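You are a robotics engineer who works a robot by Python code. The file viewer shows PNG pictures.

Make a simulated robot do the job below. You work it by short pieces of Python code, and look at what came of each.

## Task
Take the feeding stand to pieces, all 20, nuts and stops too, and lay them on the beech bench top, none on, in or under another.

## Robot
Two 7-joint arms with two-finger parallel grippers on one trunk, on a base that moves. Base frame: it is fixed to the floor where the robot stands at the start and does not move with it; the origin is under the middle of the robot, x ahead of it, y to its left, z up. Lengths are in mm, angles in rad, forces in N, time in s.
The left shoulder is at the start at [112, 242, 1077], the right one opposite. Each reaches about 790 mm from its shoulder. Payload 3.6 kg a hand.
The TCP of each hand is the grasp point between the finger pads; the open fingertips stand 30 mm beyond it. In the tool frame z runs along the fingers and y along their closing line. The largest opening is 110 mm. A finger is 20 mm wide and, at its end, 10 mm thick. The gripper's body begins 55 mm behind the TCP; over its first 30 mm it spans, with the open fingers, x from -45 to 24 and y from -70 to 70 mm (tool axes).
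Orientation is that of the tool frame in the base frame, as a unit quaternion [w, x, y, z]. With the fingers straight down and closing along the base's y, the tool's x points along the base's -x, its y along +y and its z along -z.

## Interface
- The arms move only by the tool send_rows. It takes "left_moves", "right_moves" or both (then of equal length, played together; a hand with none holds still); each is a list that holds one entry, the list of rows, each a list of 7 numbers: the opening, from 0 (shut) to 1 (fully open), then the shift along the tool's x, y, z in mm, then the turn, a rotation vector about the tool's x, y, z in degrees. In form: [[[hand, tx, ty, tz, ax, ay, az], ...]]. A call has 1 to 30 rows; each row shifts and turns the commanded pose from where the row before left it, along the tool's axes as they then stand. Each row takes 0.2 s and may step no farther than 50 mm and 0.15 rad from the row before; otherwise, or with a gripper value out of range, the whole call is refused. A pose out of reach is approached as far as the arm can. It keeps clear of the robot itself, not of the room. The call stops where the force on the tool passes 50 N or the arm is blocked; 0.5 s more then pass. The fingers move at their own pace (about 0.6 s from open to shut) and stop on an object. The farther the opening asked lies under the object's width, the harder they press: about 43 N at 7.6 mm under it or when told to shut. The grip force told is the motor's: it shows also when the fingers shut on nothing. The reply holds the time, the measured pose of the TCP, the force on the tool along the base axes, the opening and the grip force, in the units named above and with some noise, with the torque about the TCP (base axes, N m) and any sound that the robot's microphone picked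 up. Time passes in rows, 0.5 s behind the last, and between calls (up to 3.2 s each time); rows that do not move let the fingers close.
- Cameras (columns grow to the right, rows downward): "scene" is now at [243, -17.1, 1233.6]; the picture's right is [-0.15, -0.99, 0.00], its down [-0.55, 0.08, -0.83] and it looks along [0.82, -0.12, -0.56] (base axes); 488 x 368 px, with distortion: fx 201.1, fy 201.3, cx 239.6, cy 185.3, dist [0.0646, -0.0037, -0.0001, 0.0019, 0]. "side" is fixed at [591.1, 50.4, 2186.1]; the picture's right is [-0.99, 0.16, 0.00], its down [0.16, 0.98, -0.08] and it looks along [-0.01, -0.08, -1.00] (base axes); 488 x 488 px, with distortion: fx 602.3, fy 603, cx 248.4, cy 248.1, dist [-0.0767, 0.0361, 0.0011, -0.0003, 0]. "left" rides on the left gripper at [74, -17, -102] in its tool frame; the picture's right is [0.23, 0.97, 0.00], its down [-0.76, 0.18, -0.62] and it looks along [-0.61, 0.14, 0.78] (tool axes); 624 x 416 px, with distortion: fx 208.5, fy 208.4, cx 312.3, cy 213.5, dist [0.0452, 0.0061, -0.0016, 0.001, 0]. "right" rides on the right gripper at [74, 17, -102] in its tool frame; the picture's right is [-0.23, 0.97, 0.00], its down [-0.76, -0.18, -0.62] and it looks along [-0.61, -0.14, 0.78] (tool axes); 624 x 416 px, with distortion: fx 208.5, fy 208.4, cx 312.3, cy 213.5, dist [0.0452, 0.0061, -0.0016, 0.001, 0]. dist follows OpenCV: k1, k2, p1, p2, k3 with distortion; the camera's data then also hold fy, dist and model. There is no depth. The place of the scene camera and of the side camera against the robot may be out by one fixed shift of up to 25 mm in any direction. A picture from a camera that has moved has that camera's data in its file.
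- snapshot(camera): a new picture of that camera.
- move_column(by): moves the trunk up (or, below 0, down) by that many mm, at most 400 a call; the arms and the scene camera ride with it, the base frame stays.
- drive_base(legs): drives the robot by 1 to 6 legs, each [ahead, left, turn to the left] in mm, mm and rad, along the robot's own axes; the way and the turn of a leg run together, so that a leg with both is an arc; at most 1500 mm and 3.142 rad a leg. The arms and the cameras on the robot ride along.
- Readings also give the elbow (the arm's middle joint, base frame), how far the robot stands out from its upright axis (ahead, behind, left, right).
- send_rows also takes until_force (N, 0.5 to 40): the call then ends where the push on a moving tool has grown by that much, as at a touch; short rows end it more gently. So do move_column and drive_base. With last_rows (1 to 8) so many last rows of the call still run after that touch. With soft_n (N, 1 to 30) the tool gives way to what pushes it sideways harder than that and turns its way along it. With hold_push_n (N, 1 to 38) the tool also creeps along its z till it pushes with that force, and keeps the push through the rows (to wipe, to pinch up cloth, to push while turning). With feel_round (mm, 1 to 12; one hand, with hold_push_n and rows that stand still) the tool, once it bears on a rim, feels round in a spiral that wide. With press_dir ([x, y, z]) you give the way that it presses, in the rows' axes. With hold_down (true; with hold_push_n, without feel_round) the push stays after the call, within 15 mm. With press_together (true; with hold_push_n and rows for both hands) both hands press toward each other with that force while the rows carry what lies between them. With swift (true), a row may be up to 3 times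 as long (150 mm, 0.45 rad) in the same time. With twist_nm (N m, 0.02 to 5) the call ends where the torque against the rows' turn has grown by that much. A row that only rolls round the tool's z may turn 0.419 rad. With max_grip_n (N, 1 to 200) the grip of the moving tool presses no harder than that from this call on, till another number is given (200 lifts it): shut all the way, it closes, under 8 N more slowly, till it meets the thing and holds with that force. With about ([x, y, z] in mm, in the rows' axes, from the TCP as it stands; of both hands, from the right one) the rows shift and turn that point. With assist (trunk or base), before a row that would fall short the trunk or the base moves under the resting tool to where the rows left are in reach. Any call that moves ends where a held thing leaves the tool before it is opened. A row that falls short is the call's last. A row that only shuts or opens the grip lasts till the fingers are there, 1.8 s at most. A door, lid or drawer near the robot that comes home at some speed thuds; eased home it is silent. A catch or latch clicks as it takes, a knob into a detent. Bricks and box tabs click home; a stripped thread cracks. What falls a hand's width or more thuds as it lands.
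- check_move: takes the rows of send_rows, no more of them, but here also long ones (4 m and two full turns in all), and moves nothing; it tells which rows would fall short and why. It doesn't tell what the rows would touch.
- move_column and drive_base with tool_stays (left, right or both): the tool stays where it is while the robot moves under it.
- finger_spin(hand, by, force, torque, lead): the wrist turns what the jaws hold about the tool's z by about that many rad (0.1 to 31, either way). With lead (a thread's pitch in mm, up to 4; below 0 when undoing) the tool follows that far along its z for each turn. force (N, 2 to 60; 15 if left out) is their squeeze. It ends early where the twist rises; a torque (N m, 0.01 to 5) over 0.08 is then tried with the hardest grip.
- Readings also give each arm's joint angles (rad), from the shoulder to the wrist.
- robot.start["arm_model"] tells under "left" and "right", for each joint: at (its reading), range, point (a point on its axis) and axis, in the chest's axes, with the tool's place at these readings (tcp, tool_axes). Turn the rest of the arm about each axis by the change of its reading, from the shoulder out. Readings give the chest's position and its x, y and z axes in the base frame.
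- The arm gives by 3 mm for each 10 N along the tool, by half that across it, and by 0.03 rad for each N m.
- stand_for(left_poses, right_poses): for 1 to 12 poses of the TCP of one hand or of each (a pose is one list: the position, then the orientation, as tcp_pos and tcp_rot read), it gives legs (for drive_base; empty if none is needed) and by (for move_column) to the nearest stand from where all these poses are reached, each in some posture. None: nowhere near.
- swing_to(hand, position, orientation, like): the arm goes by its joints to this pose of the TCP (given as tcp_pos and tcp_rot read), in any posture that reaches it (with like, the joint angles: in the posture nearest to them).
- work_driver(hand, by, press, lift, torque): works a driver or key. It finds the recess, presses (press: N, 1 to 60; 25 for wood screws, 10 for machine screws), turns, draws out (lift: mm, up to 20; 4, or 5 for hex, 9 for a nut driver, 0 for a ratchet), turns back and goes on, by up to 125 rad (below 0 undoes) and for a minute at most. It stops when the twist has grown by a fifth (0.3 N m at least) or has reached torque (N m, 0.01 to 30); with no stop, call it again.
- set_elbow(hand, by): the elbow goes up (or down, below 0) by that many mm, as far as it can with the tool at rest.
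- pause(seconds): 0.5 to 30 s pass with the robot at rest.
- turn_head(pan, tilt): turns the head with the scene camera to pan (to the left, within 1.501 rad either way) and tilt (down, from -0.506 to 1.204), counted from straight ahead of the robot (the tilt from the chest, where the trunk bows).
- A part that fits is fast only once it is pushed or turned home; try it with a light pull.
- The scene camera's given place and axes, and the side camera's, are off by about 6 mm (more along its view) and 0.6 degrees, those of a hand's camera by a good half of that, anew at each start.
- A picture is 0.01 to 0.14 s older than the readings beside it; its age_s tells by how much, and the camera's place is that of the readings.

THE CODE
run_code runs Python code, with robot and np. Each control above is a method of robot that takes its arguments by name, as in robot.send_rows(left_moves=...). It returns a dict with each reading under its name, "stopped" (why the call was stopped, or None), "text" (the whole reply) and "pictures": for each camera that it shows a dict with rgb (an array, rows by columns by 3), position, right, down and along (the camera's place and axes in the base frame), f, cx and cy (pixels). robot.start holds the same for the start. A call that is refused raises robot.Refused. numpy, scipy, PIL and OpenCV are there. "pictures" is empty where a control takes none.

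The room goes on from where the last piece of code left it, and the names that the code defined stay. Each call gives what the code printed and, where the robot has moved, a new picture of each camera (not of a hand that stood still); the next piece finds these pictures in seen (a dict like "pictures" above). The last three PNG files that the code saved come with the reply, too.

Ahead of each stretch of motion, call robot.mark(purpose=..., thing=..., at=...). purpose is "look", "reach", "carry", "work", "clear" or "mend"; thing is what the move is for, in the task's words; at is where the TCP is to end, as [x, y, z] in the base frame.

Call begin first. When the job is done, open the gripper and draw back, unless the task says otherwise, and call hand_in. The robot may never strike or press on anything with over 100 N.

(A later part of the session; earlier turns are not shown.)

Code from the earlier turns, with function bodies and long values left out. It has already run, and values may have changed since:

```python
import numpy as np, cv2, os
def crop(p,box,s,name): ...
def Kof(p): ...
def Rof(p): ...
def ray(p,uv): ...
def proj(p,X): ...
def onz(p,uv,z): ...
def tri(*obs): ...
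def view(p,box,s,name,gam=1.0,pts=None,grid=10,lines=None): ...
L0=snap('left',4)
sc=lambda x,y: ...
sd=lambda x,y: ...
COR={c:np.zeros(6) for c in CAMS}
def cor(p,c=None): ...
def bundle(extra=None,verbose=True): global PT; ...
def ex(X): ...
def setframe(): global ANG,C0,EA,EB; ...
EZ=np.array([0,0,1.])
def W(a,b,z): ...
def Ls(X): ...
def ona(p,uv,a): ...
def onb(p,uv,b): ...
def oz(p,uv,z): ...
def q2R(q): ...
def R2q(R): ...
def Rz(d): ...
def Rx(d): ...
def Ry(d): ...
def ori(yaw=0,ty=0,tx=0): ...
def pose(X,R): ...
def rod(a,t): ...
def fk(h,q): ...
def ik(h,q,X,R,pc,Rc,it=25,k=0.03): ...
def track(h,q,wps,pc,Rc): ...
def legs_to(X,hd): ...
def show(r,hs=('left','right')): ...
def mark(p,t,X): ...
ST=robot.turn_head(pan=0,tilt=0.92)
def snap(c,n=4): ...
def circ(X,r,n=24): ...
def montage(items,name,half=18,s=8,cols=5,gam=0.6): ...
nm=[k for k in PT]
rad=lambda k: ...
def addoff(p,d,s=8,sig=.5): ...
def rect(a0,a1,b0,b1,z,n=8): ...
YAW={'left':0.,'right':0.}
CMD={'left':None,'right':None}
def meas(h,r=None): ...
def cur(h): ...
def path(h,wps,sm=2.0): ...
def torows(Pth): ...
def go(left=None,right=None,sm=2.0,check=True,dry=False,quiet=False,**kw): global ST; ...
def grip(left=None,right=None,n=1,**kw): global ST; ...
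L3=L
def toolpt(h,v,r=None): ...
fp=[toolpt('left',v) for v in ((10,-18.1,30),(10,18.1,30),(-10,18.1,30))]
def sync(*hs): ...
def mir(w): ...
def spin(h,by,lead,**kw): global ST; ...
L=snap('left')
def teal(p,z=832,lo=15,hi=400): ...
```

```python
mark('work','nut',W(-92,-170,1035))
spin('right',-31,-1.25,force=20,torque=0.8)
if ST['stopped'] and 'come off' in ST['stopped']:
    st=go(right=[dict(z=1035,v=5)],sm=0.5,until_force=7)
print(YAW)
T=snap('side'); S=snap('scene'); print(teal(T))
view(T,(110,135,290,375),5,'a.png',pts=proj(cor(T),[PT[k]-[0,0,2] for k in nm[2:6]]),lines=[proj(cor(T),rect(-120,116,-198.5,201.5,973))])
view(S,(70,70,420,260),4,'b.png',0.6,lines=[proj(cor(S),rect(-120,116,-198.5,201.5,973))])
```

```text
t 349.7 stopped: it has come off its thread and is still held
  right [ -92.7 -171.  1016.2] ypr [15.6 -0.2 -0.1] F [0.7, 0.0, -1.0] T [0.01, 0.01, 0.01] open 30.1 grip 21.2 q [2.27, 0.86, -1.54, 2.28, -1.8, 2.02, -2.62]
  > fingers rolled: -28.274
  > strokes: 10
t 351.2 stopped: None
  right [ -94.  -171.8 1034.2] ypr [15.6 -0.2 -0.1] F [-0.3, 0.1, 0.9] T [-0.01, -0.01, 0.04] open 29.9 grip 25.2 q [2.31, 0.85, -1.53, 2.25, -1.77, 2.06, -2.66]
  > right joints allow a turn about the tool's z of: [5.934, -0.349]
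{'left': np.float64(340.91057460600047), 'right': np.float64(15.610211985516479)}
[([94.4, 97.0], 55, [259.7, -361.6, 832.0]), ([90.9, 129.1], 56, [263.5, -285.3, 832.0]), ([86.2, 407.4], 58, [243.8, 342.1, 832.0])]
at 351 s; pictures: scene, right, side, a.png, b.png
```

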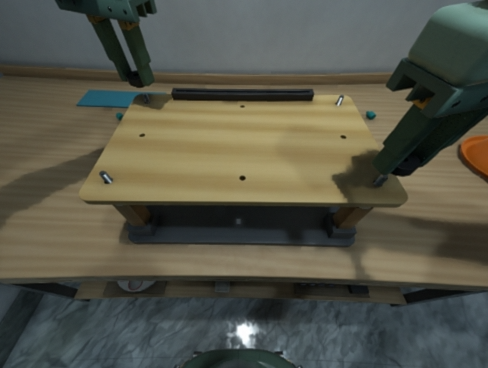

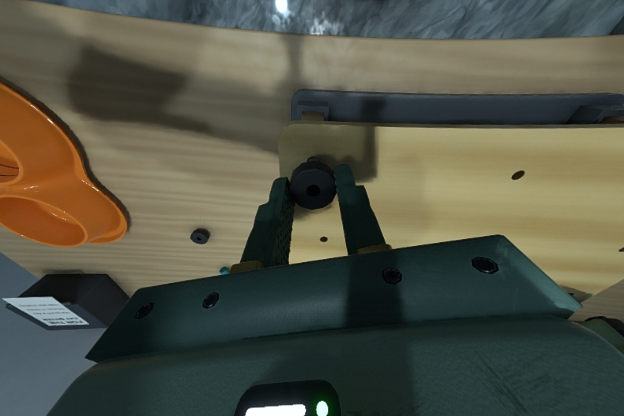

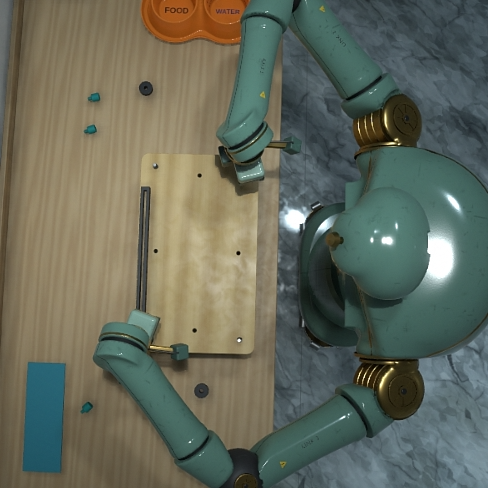

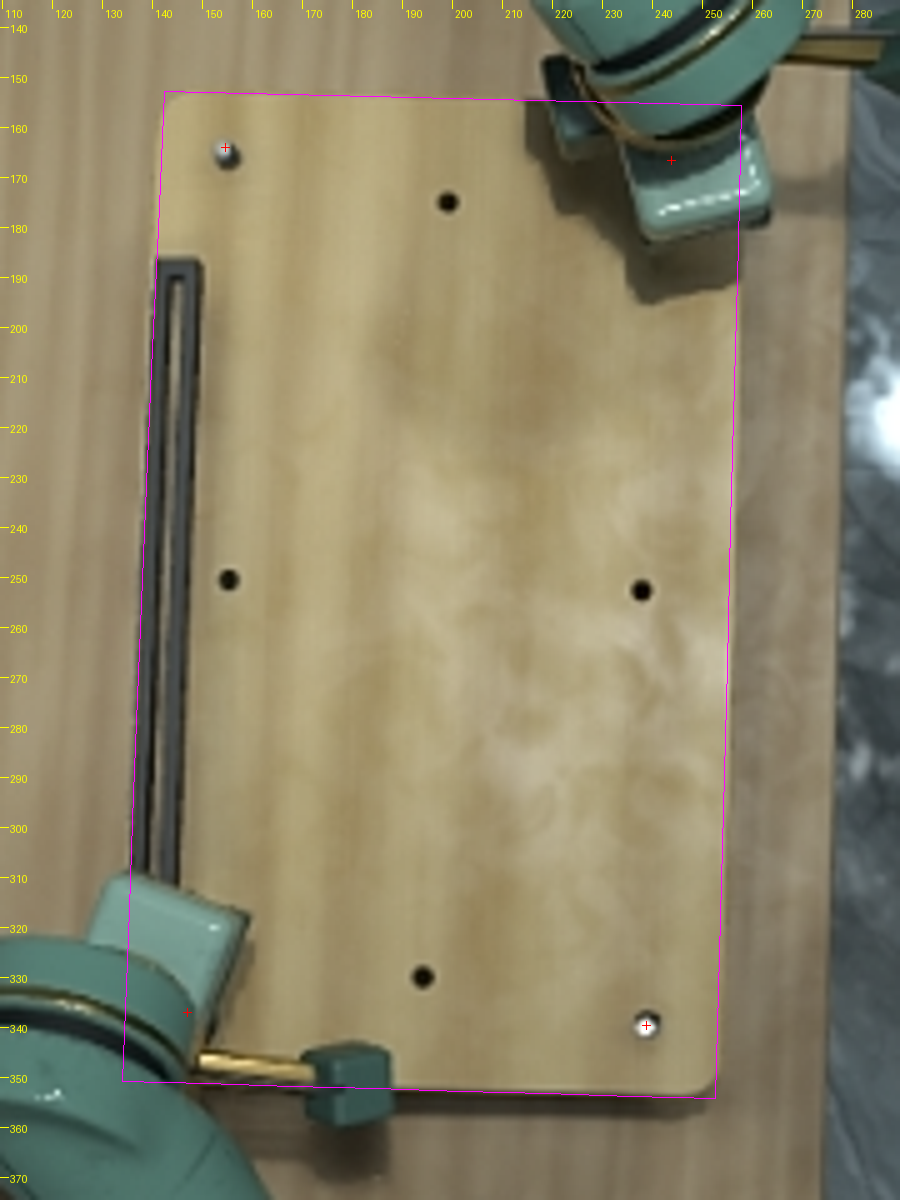

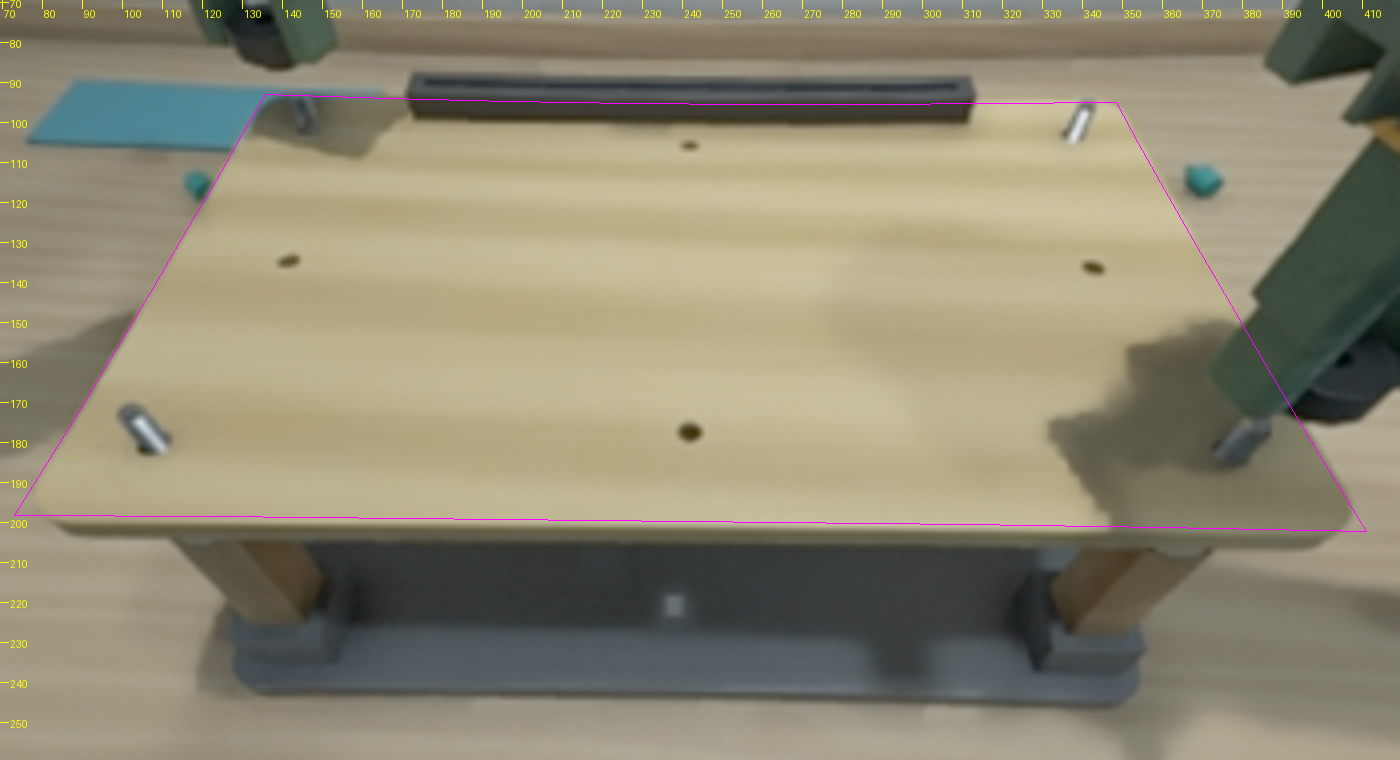

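```python
mark('carry','nut',W(85,280,857))
sync()
go([dict(z=1048,b=190,v=20),dict(a=85,b=285,z=1030,yaw=290,tx=0,ty=0),dict(a=85,b=280,z=895,yaw=270),dict(z=867,v=15)],
   [dict(z=1050,b=-190,v=20),dict(a=0,b=-330,z=1040,yaw=-30,tx=0,ty=0),dict(a=135,b=-445,z=895,yaw=-80),dict(z=867,v=15)],dry=True)
print('floor bowl',oz(L3,(487,212),20),'black box',oz(L3,(476,247),0),oz(L3,(540,192),0),'wall foot',oz(L3,(400,238),0),oz(L3,(460,246),0))
print('wall L0',oz(L0,(418,175),0),oz(L0,(480,105),0),oz(L0,(560,15),0))
T=snap('side'); print('bowl',oz(T,(175,41),835),oz(T,(143,5),835),oz(T,(152,31),835))
view(L3,(380,100,624,380),4,'a.png',0.6,grid=20)
```

```text
18 rows; every row is in reach
floor bowl [-1314.2   688.     20. ] black box [-1513.4  1019.      0. ] [-1517.    496.3     0. ] wall foot [-903.7 1062.3    0. ] [-1391.5  1037.2     0. ]
wall L0 [  -7.9 1006.5    0. ] [-466.8 1009.2   -0. ] [-816.8 1005.2    0. ]
bowl [  78.  -499.6  835. ] [ 157.2 -587.   835. ] [ 132.9 -523.   835. ]
at 351 s; pictures: scene, side, a.png
```

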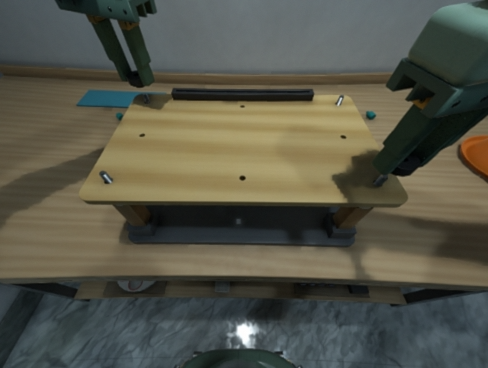

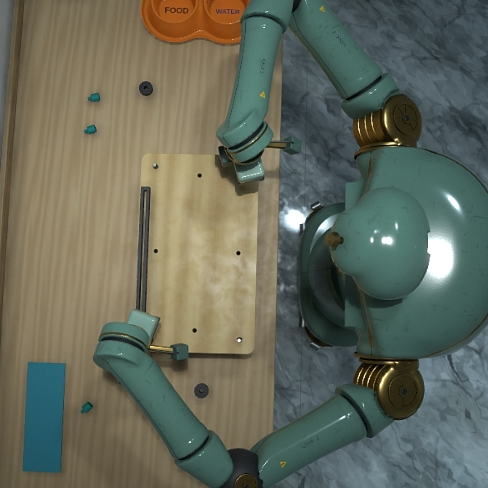

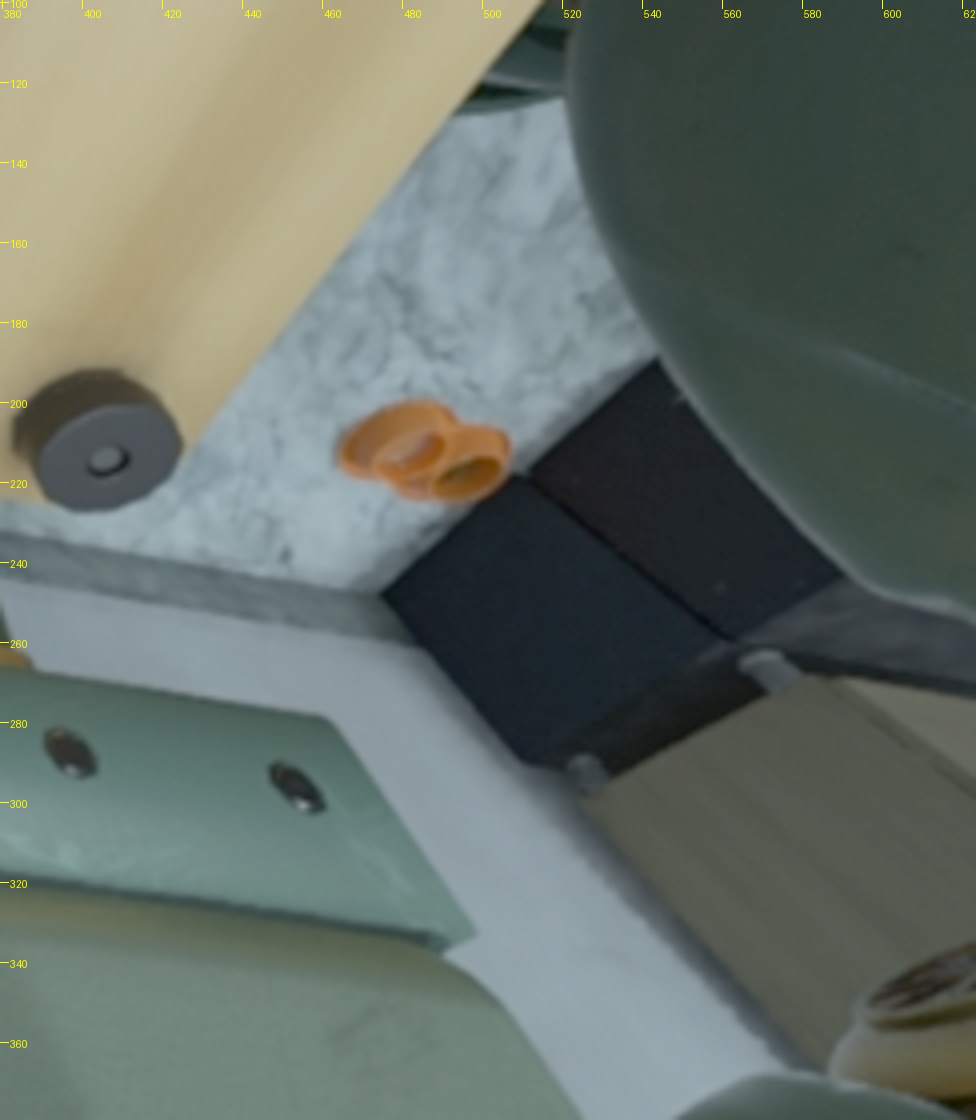

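```python
go([dict(z=1048,b=190,v=20),dict(a=85,b=285,z=1030,yaw=290,tx=0,ty=0),dict(a=85,b=280,z=895,yaw=270),dict(z=867,v=15)],
   [dict(z=1050,b=-190,v=20),dict(a=0,b=-330,z=1040,yaw=-30,tx=0,ty=0),dict(a=135,b=-445,z=895,yaw=-80),dict(z=867,v=15)])
st=go(left=[dict(z=846,v=3)],sm=0.5,until_force=2.5); assert st
st=go(right=[dict(z=846,v=3)],sm=0.5,until_force=2.5); assert st
mark('clear','nut',W(85,280,895))
go([dict(o=44,t=2)],[dict(o=44,t=2)],sm=0,check=False,quiet=True)
mark('reach','deck',W(5,222,1000))
sync()
go([dict(z=895,v=16),dict(a=60,b=275,z=990,o=110,tx=0,yaw=270,ty=-6,v=28),dict(a=5,b=224,z=1000,ty=-12,v=22)],
   [dict(z=895,v=16),dict(a=50,b=-310,z=1000,o=110,tx=0,yaw=-90,ty=6),dict(a=5,b=-221,z=1000,ty=12,v=25)])
L=snap('left');R=snap('right');S=snap('scene')
sh=[rect(-120,116,-198.5,201.5,z) for z in (973,963)]
for p,f,bx in ((L,'a.png',(150,80,480,280)),(R,'b.png',(150,80,480,280)),(S,'c.png',(40,60,450,220))): view(p,bx,4,f,0.6,lines=[proj(cor(p),s) for s in sh] if p is S else [proj(cor(p),[W(a,201.5 if p is L else -198.5,z) for a in np.linspace(-120,116,12)]) for z in (973,963)])
```

```text
t 355.3 stopped: None
  left [ 86.4 280.  867.6] ypr [-90.3  -0.1   0.1] F [0.2, -0.1, -0.4] T [0.0, 0.0, -0.05] open 30.2 grip 25.5 q [1.89, 0.84, -1.71, 1.64, -2.09, 1.78, 1.79]
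  right [ 137.4 -445.5  865.6] ypr [-79.9  -0.    0.2] F [-0.2, -0.8, 0.2] T [0.02, -0.02, 0.01] open 29.9 grip 24.7 q [1.87, 0.95, -1.7, 1.14, -2.07, 1.8, -2.1]
  > left joints allow a turn about the tool's z of: [4.887, -1.571]
  > right joints allow a turn about the tool's z of: [5.411, -0.873]
t 357.0 stopped: stopped in row 6 (left hand): the force on the tool changed by as much as was asked; the commanded pose now lies on the row's line, as far along as the tool got
  left [ 85.8 280.2 857.7] ypr [-90.3  -0.1   0.1] F [-0.1, 0.5, 0.1] T [0.0, -0.01, -0.02] open 30.2 grip 25.0 q [1.87, 0.84, -1.71, 1.64, -2.1, 1.76, 1.8]
  > left joints allow a turn about the tool's z of: [4.887, -1.571]
  > stopped in row 6 (left hand): the force on the tool changed by as much as was asked; the commanded pose now lies on the row's line, as far along as the tool got
t 358.7 stopped: stopped in row 6 (right hand): the force on the tool changed by as much as was asked; the commanded pose now lies on the row's line, as far along as the tool got
  right [ 135.2 -444.9  857.2] ypr [-79.9   0.2   0.2] F [0.4, -0.4, -0.9] T [-0.01, -0.04, 0.02] open 29.9 grip 25.0 q [1.85, 0.95, -1.7, 1.14, -2.06, 1.77, -2.09]
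  > right joints allow a turn about the tool's z of: [5.411, -0.873]
  > stopped in row 6 (right hand): the force on the tool changed by as much as was asked; the commanded pose now lies on the row's line, as far along as the tool got
t 362.8 stopped: None
  left [  4.8 222.9 999.4] ypr [-89.9 -12.2   0.1] F [0.0, -0.6, 0.7] T [0.02, -0.02, -0.02] open 109.4 grip 0.1 q [2.05, 0.96, -1.48, 1.95, -1.87, 1.95, 1.95]
  right [   4.6 -220.3  998.9] ypr [-90.   11.9  -0.2] F [-0.1, 0.1, -0.2] T [-0.02, 0.01, 0.0] open 108.1 grip 0.0 q [2.0, 0.99, -1.42, 1.97, -1.92, 1.99, -1.19]
  > left joints allow a turn about the tool's z of: [4.887, -1.047]
  > right joints allow a turn about the tool's z of: [4.712, -1.745]
at 363 s; pictures: scene, right, left, side, a.png, b.png, c.png
```

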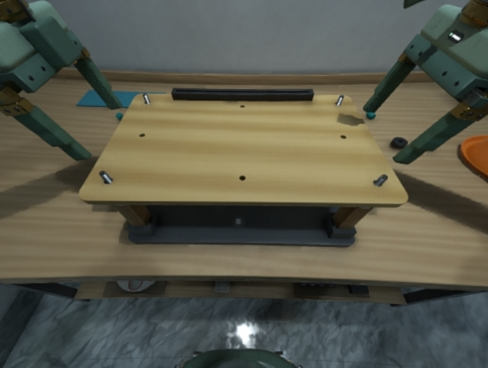

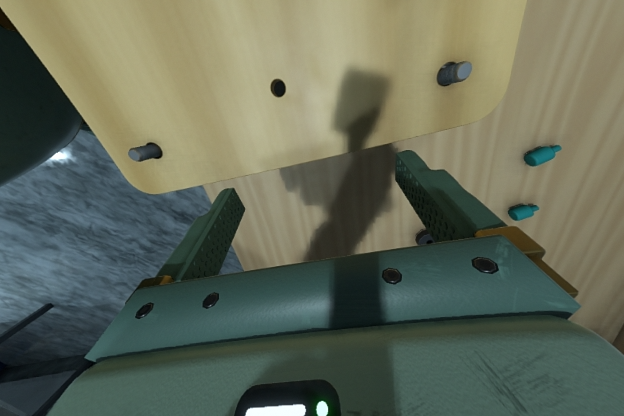

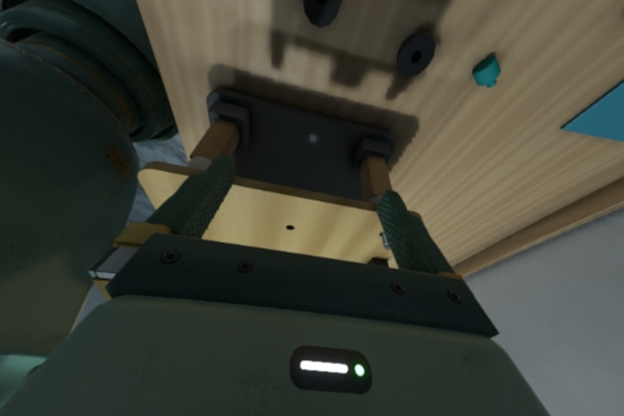

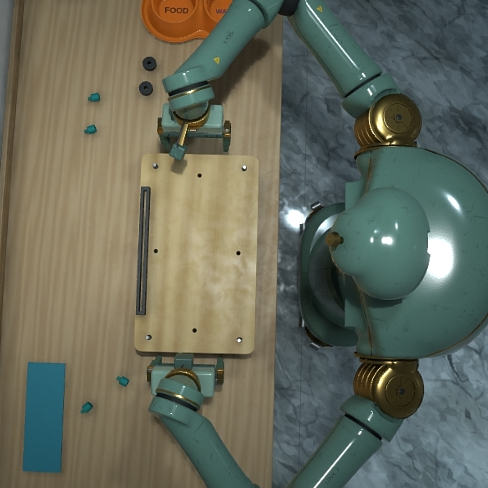

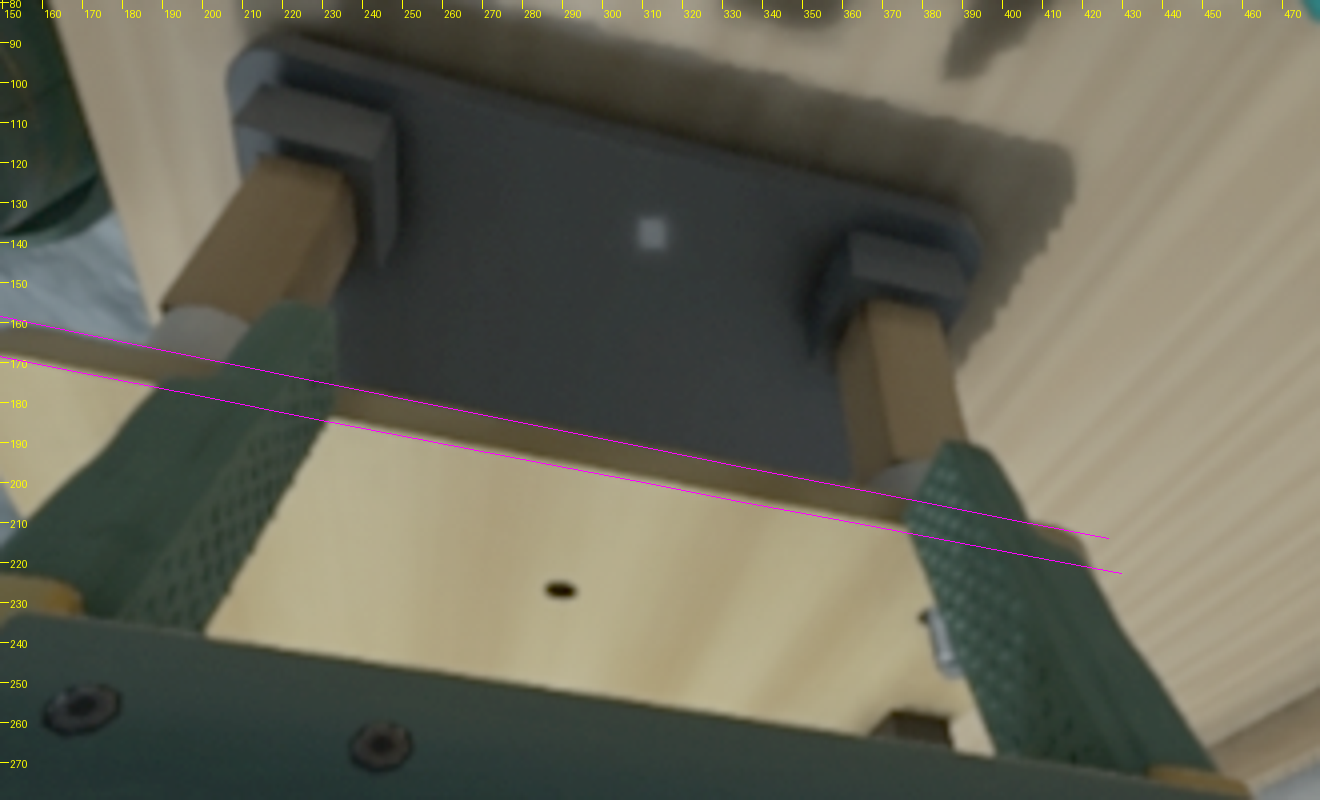

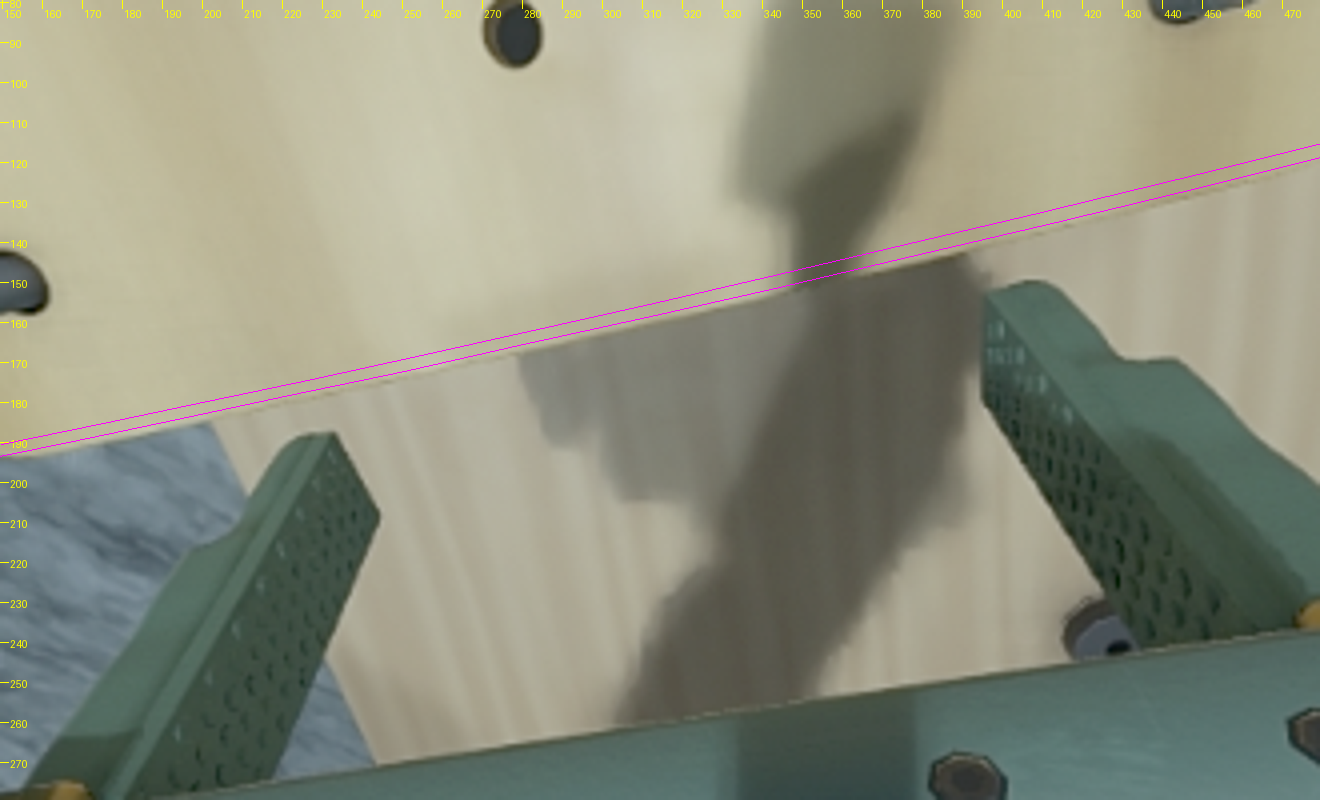

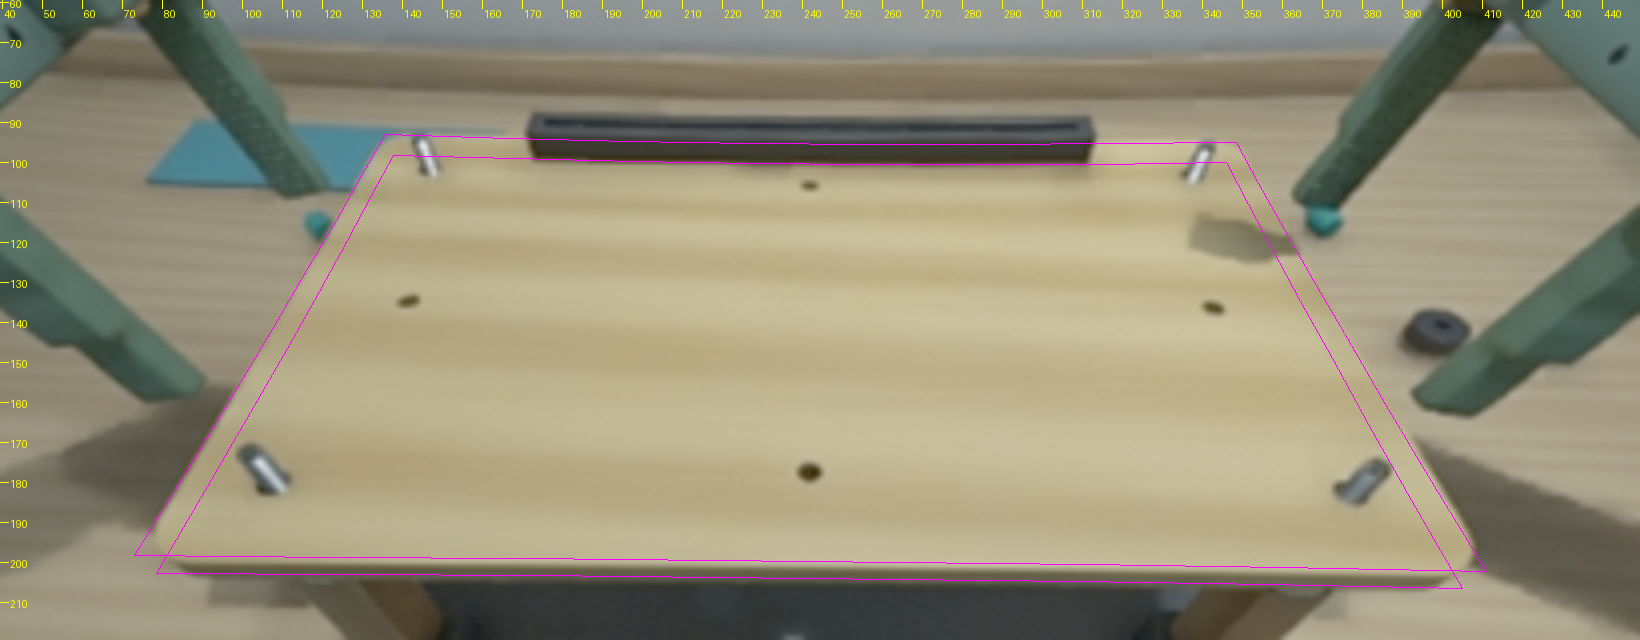

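```python
sync()
mark('reach','deck',W(5,214,987))
go([dict(a=5,b=219,z=987,ty=-6,v=8),dict(b=215.5,v=4)],[dict(a=5,b=-217,z=987,ty=6,v=8),dict(b=-213.5,v=4)],sm=1)
def aboutmid():
    Rr=q2R(ST['right_tcp_rot']); return [float(v) for v in Rr.T@((np.array(ST['left_tcp_pos'])-np.array(ST['right_tcp_pos']))/2)]
def both(steps,push=22,**kw):
    global ST
    a={}
    for h in ('left','right'):
        R=q2R(ST[h+'_tcp_rot']); a[h+'_moves']=[[[1.]+[float(v) for v in R.T@(s[0]*EA+s[1]*EB+s[2]*EZ)]+[0,0,0] for s in steps]]; CMD[h]=None
    ST=robot.send_rows(**a,press_together=True,hold_push_n=push,about=aboutmid(),**kw); show(ST); return ST['stopped']
mark('work','deck',W(5,213,987))
both([(0,0,0)]*8)
L=snap('left');R=snap('right')
view(L,(150,80,480,280),4,'a.png',0.6); view(R,(150,80,480,280),4,'b.png',0.6)
```

```text
t 364.0 stopped: None
  left [  4.4 216.5 987.7] ypr [-90.   -6.3  -0. ] F [-0.2, -0.3, 0.1] T [0.05, 0.01, 0.02] open 109.4 grip 0.0 q [2.07, 0.9, -1.53, 1.96, -1.95, 1.99, 1.99]
  right [   6.3 -212.7  986.4] ypr [-90.2   5.9  -0.1] F [-0.1, -0.2, -0.2] T [-0.01, 0.0, 0.01] open 108.1 grip 0.0 q [2.03, 0.93, -1.48, 1.98, -2.0, 2.04, -1.16]
  > left joints allow a turn about the tool's z of: [5.061, -1.047]
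  > right joints allow a turn about the tool's z of: [4.712, -1.92]
t 365.8 stopped: None
  left [  3.9 213.7 985.9] ypr [-90.1  -5.    0. ] F [3.8, 22.0, -3.1] T [0.62, -0.07, -0.21] open 109.5 grip 0.9 q [2.08, 0.88, -1.54, 1.96, -1.97, 2.0, 2.0]
  right [   7.5 -211.5  986. ] ypr [-90.1   4.5   0.1] F [-4.7, -22.0, 0.3] T [-0.61, 0.04, 0.24] open 108.1 grip 0.0 q [2.04, 0.91, -1.49, 1.98, -2.01, 2.05, -1.16]
  > left_mean force: [3.64, 18.22, -1.65]
  > right_mean force: [-3.42, -18.35, -0.24]
  > left joints allow a turn about the tool's z of: [5.061, -1.047]
  > right joints allow a turn about the tool's z of: [4.538, -1.92]
at 366 s; pictures: scene, right, left, side, a.png, b.png
```

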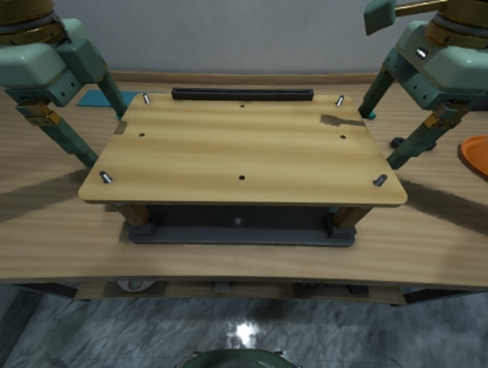

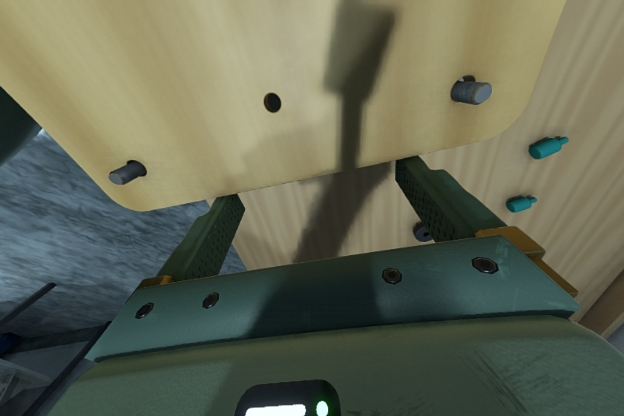

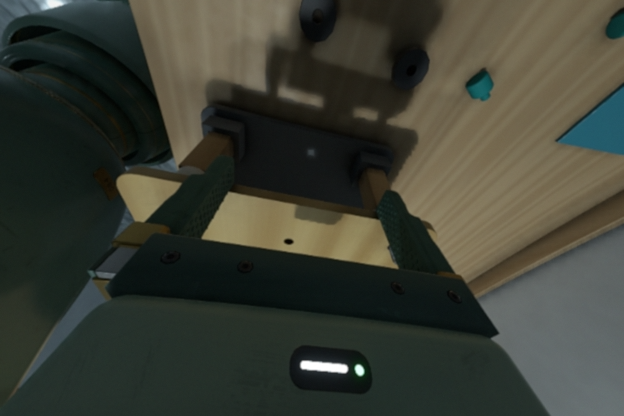

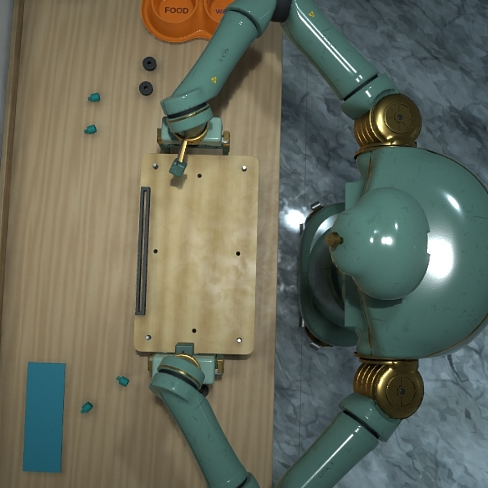

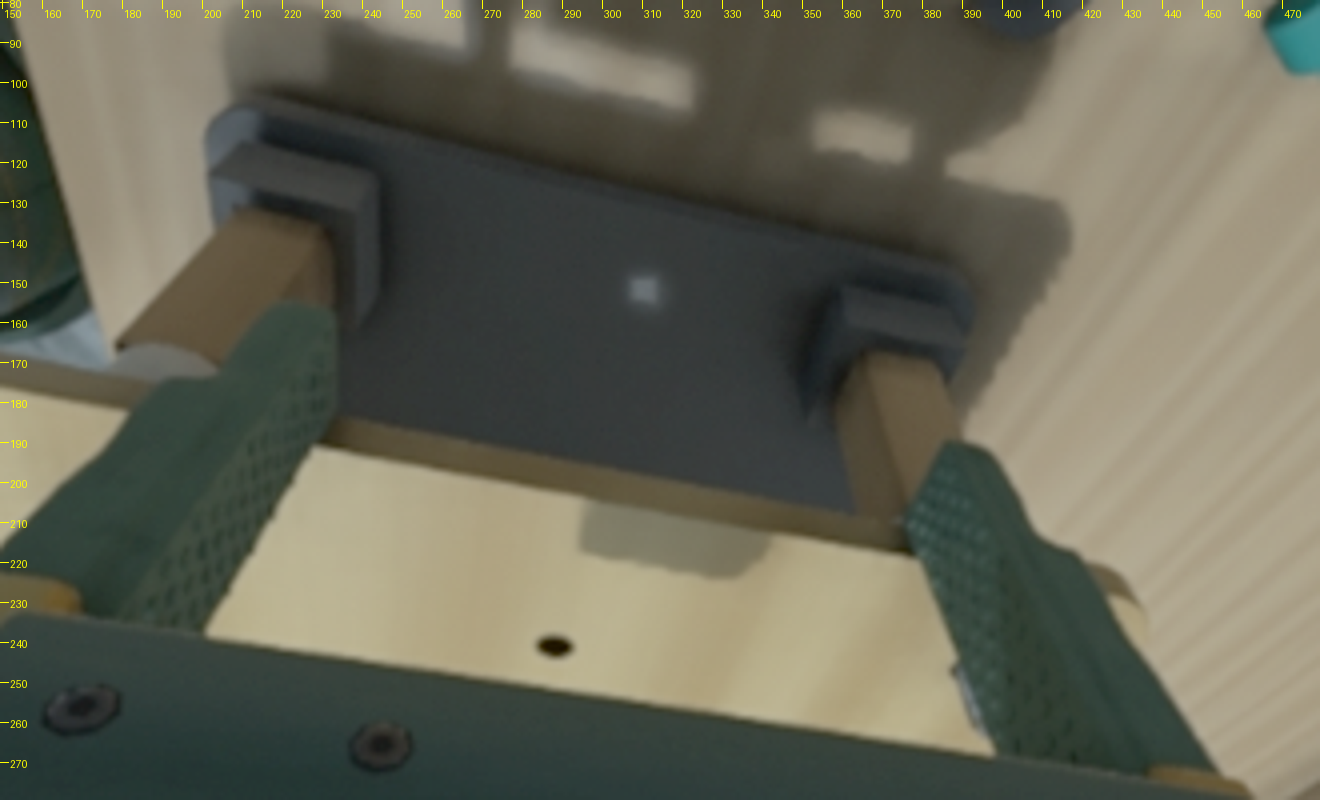

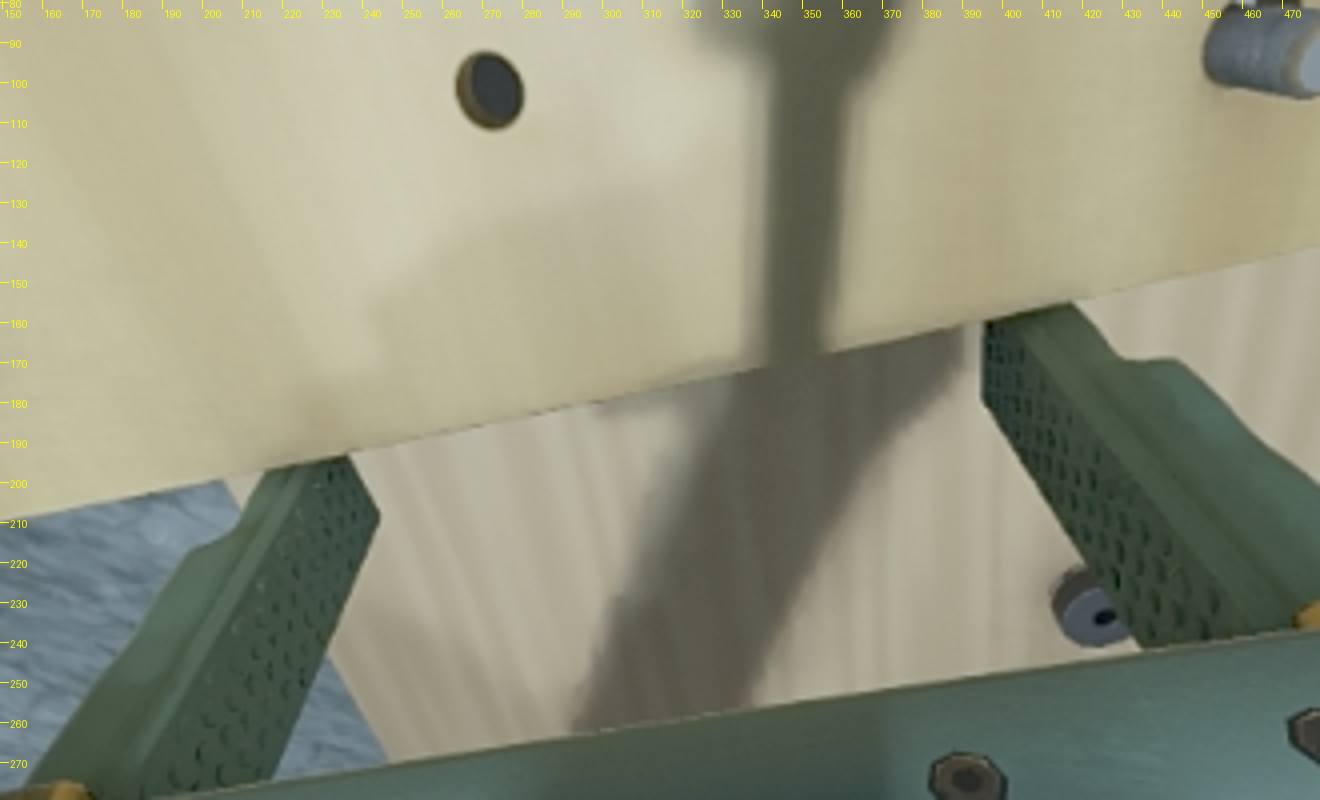

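```python
mark('carry','deck',W(5,213,1032))
both([(0,0,d) for d in (1,2,3,3,3,3,4,4,4,5,6,5,3)])
S=snap('scene'); view(S,(30,40,460,260),3.5,'a.png',0.6); view(snap('left'),(150,80,480,280),4,'b.png',0.6)
```

```text
t 369.0 stopped: None
  left [   5.1  183.4 1033.4] ypr [-90.   -6.3  -0. ] F [0.9, -0.2, 0.4] T [0.01, 0.05, 0.0] open 109.4 grip 0.0 q [2.15, 0.78, -1.49, 1.89, -1.92, 2.08, 2.01]
  right [   5.7 -179.3 1032.4] ypr [-90.    5.9  -0. ] F [-0.1, -0.5, -0.3] T [-0.05, -0.03, 0.02] open 108.1 grip 0.0 q [2.12, 0.81, -1.45, 1.91, -1.96, 2.13, -1.14]
  > left joints allow a turn about the tool's z of: [5.061, -1.047]
  > right joints allow a turn about the tool's z of: [4.538, -1.92]
at 369 s; pictures: scene, right, left, side, a.png, b.png
```

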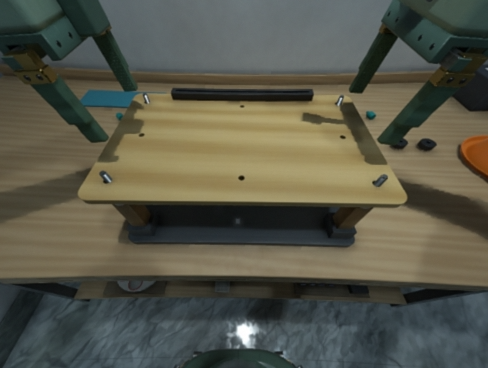

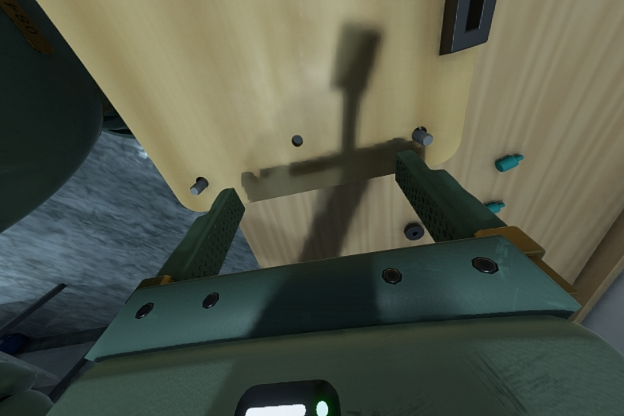

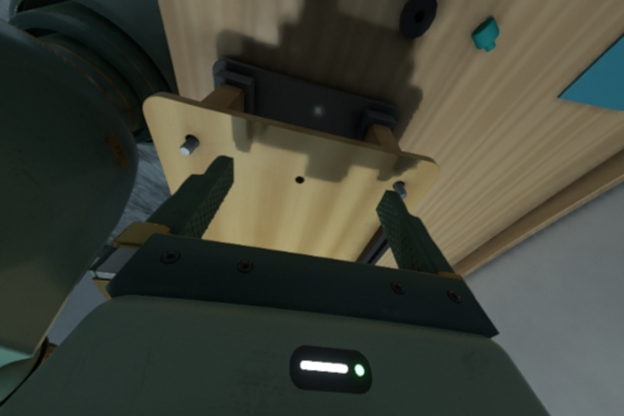

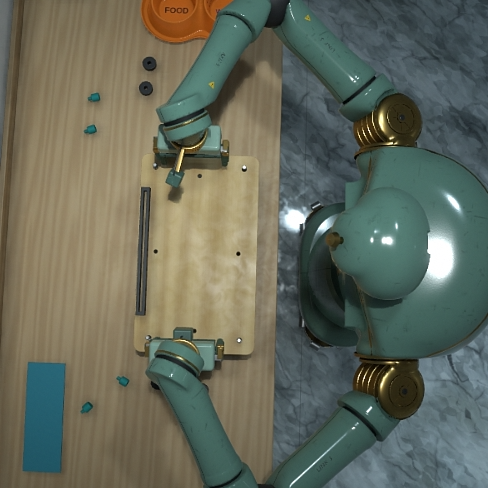

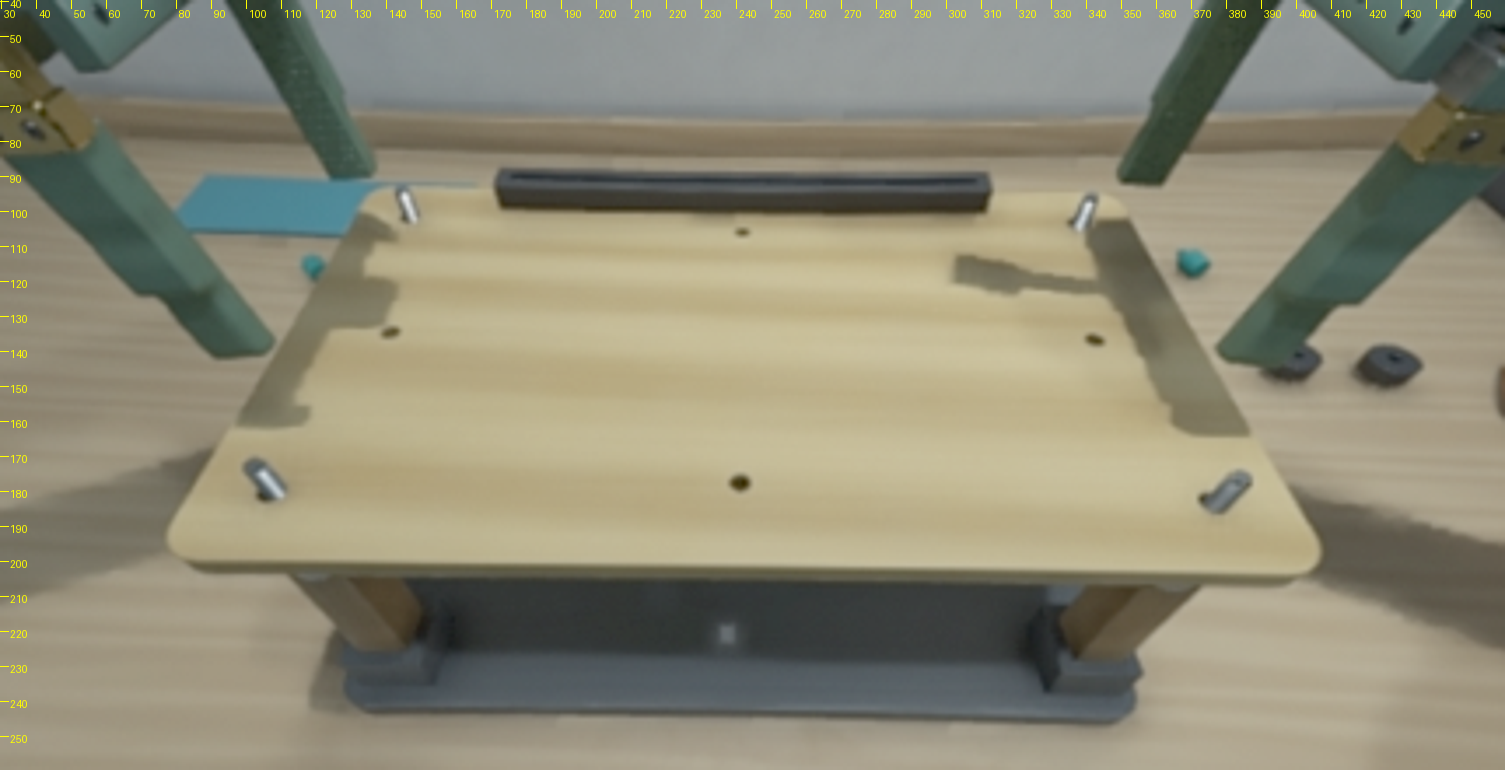

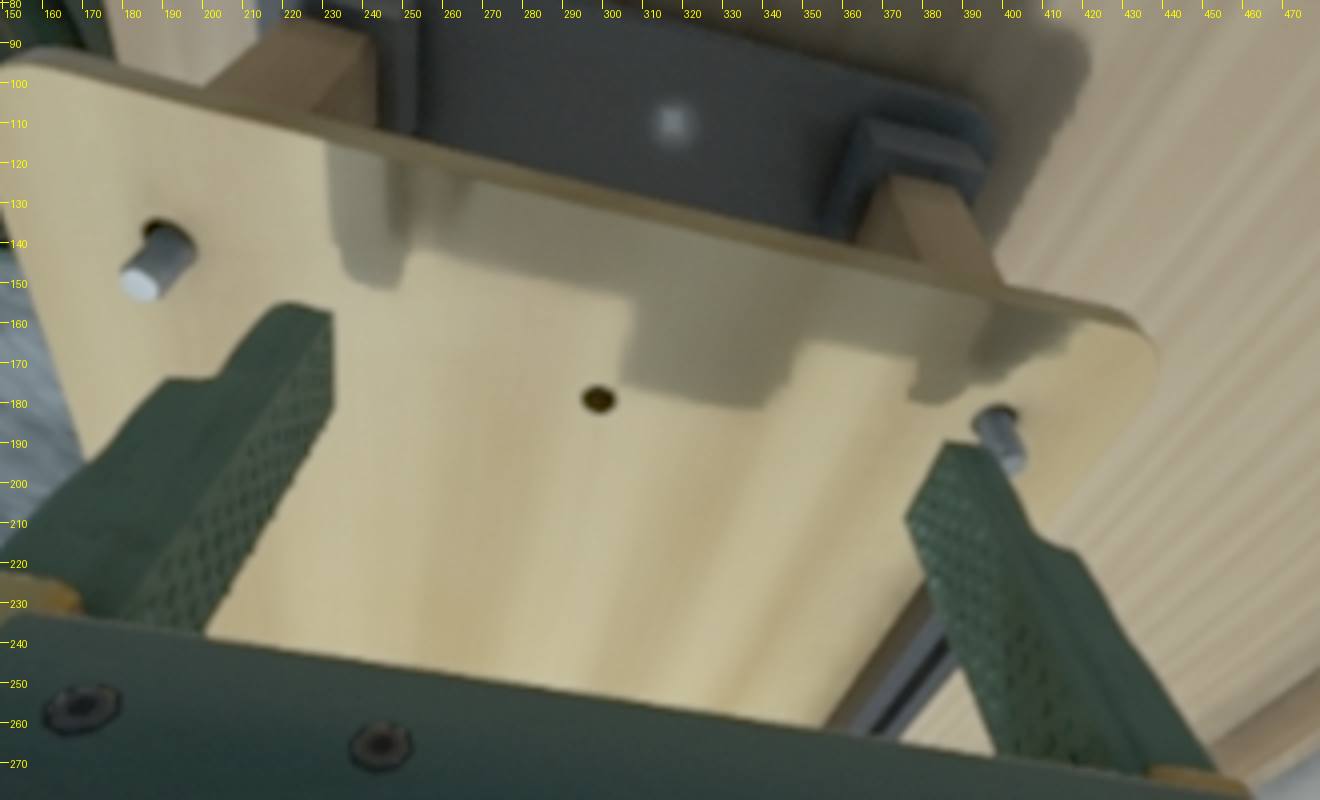

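```python
def ex2(X): return np.r_[ex(X),(X['nutFL'][2]-986)/.15]
bundle(ex2,verbose=False); print(COR); ZB=820
for k in PT: print(k,Ls(PT[k]))
print(proj(cor(L3),fp))
mark('mend','deck',W(5,218,977))
sync()
go([dict(a=5,b=228,z=1015,ty=-16,tx=0,yaw=270,v=22),dict(b=226,z=977,v=14),dict(b=219.5,v=4)],[dict(a=5,b=-224,z=1015,ty=16,tx=0,yaw=-90,v=22),dict(b=-222,z=977,v=14),dict(b=-215.5,v=4)],sm=1)
both([(0,0,0)]*7,push=28)
view(snap('left'),(150,80,480,280),4,'a.png',0.6)
```

```text
{'scene': array([ 0.1, 13.5, 13.3,  0.4, -0.4,  0.1]), 'side': array([ 7. ,  0.8,  9.8,  0. , -0.1,  0.3]), 'left': array([ 2.6, -3.7, -5.6,  0.6,  0.2,  0.1]), 'right': array([ 0.1, -1.4,  3.4,  0.2,  0. , -0. ])}
guardL [ 104.9  120.4 1054.3]
guardR [ 105.3 -120.2 1054.3]
nutBL [ 89.  172.7 986. ]
nutBR [  88.9 -172.8  985.9]
nutFL [-91.9 172.4 986. ]
nutFR [ -92.1 -171.8  986.2]
stopB [ 82.   -0.2 986.7]
stopF [-84.7   0.6 986.6]
stopL [ -1.7 155.9 986.7]
stopR [  -1.7 -156.3  986.7]
[[290.1 168.1]
 [338.7 178.4]
 [331.  200. ]]
t 371.0 stopped: None
  left [  5.7 218.7 977.6] ypr [-90.1 -15.7   0. ] F [0.1, -0.7, -0.5] T [0.0, -0.01, 0.01] open 109.4 grip 0.1 q [1.94, 0.99, -1.43, 1.97, -1.86, 1.86, 1.99]
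  right [   5.  -215.4  976.3] ypr [-90.1  15.8  -0.2] F [-0.4, -0.3, 0.1] T [-0.02, -0.03, -0.01] open 108.1 grip 0.1 q [1.91, 1.02, -1.38, 2.0, -1.89, 1.88, -1.15]
  > left joints allow a turn about the tool's z of: [4.887, -1.047]
  > right joints allow a turn about the tool's z of: [4.712, -1.745]
t 372.6 stopped: None
  left [  5.6 215.5 978.2] ypr [-90.  -14.8   0. ] F [6.1, 27.5, 0.5] T [0.53, -0.1, -0.23] open 109.5 grip 0.6 q [1.96, 0.97, -1.44, 1.97, -1.87, 1.87, 1.99]
  right [   5.3 -212.7  977.8] ypr [-90.   14.6  -0.2] F [-4.9, -26.7, -2.5] T [-0.56, 0.06, 0.29] open 108.2 grip 0.5 q [1.92, 1.01, -1.38, 1.99, -1.9, 1.9, -1.15]
  > left_mean force: [4.31, 24.43, 0.26]
  > right_mean force: [-4.97, -23.72, -1.82]
  > left joints allow a turn about the tool's z of: [5.061, -1.047]
  > right joints allow a turn about the tool's z of: [4.712, -1.92]
at 373 s; pictures: scene, right, left, side, a.png
```

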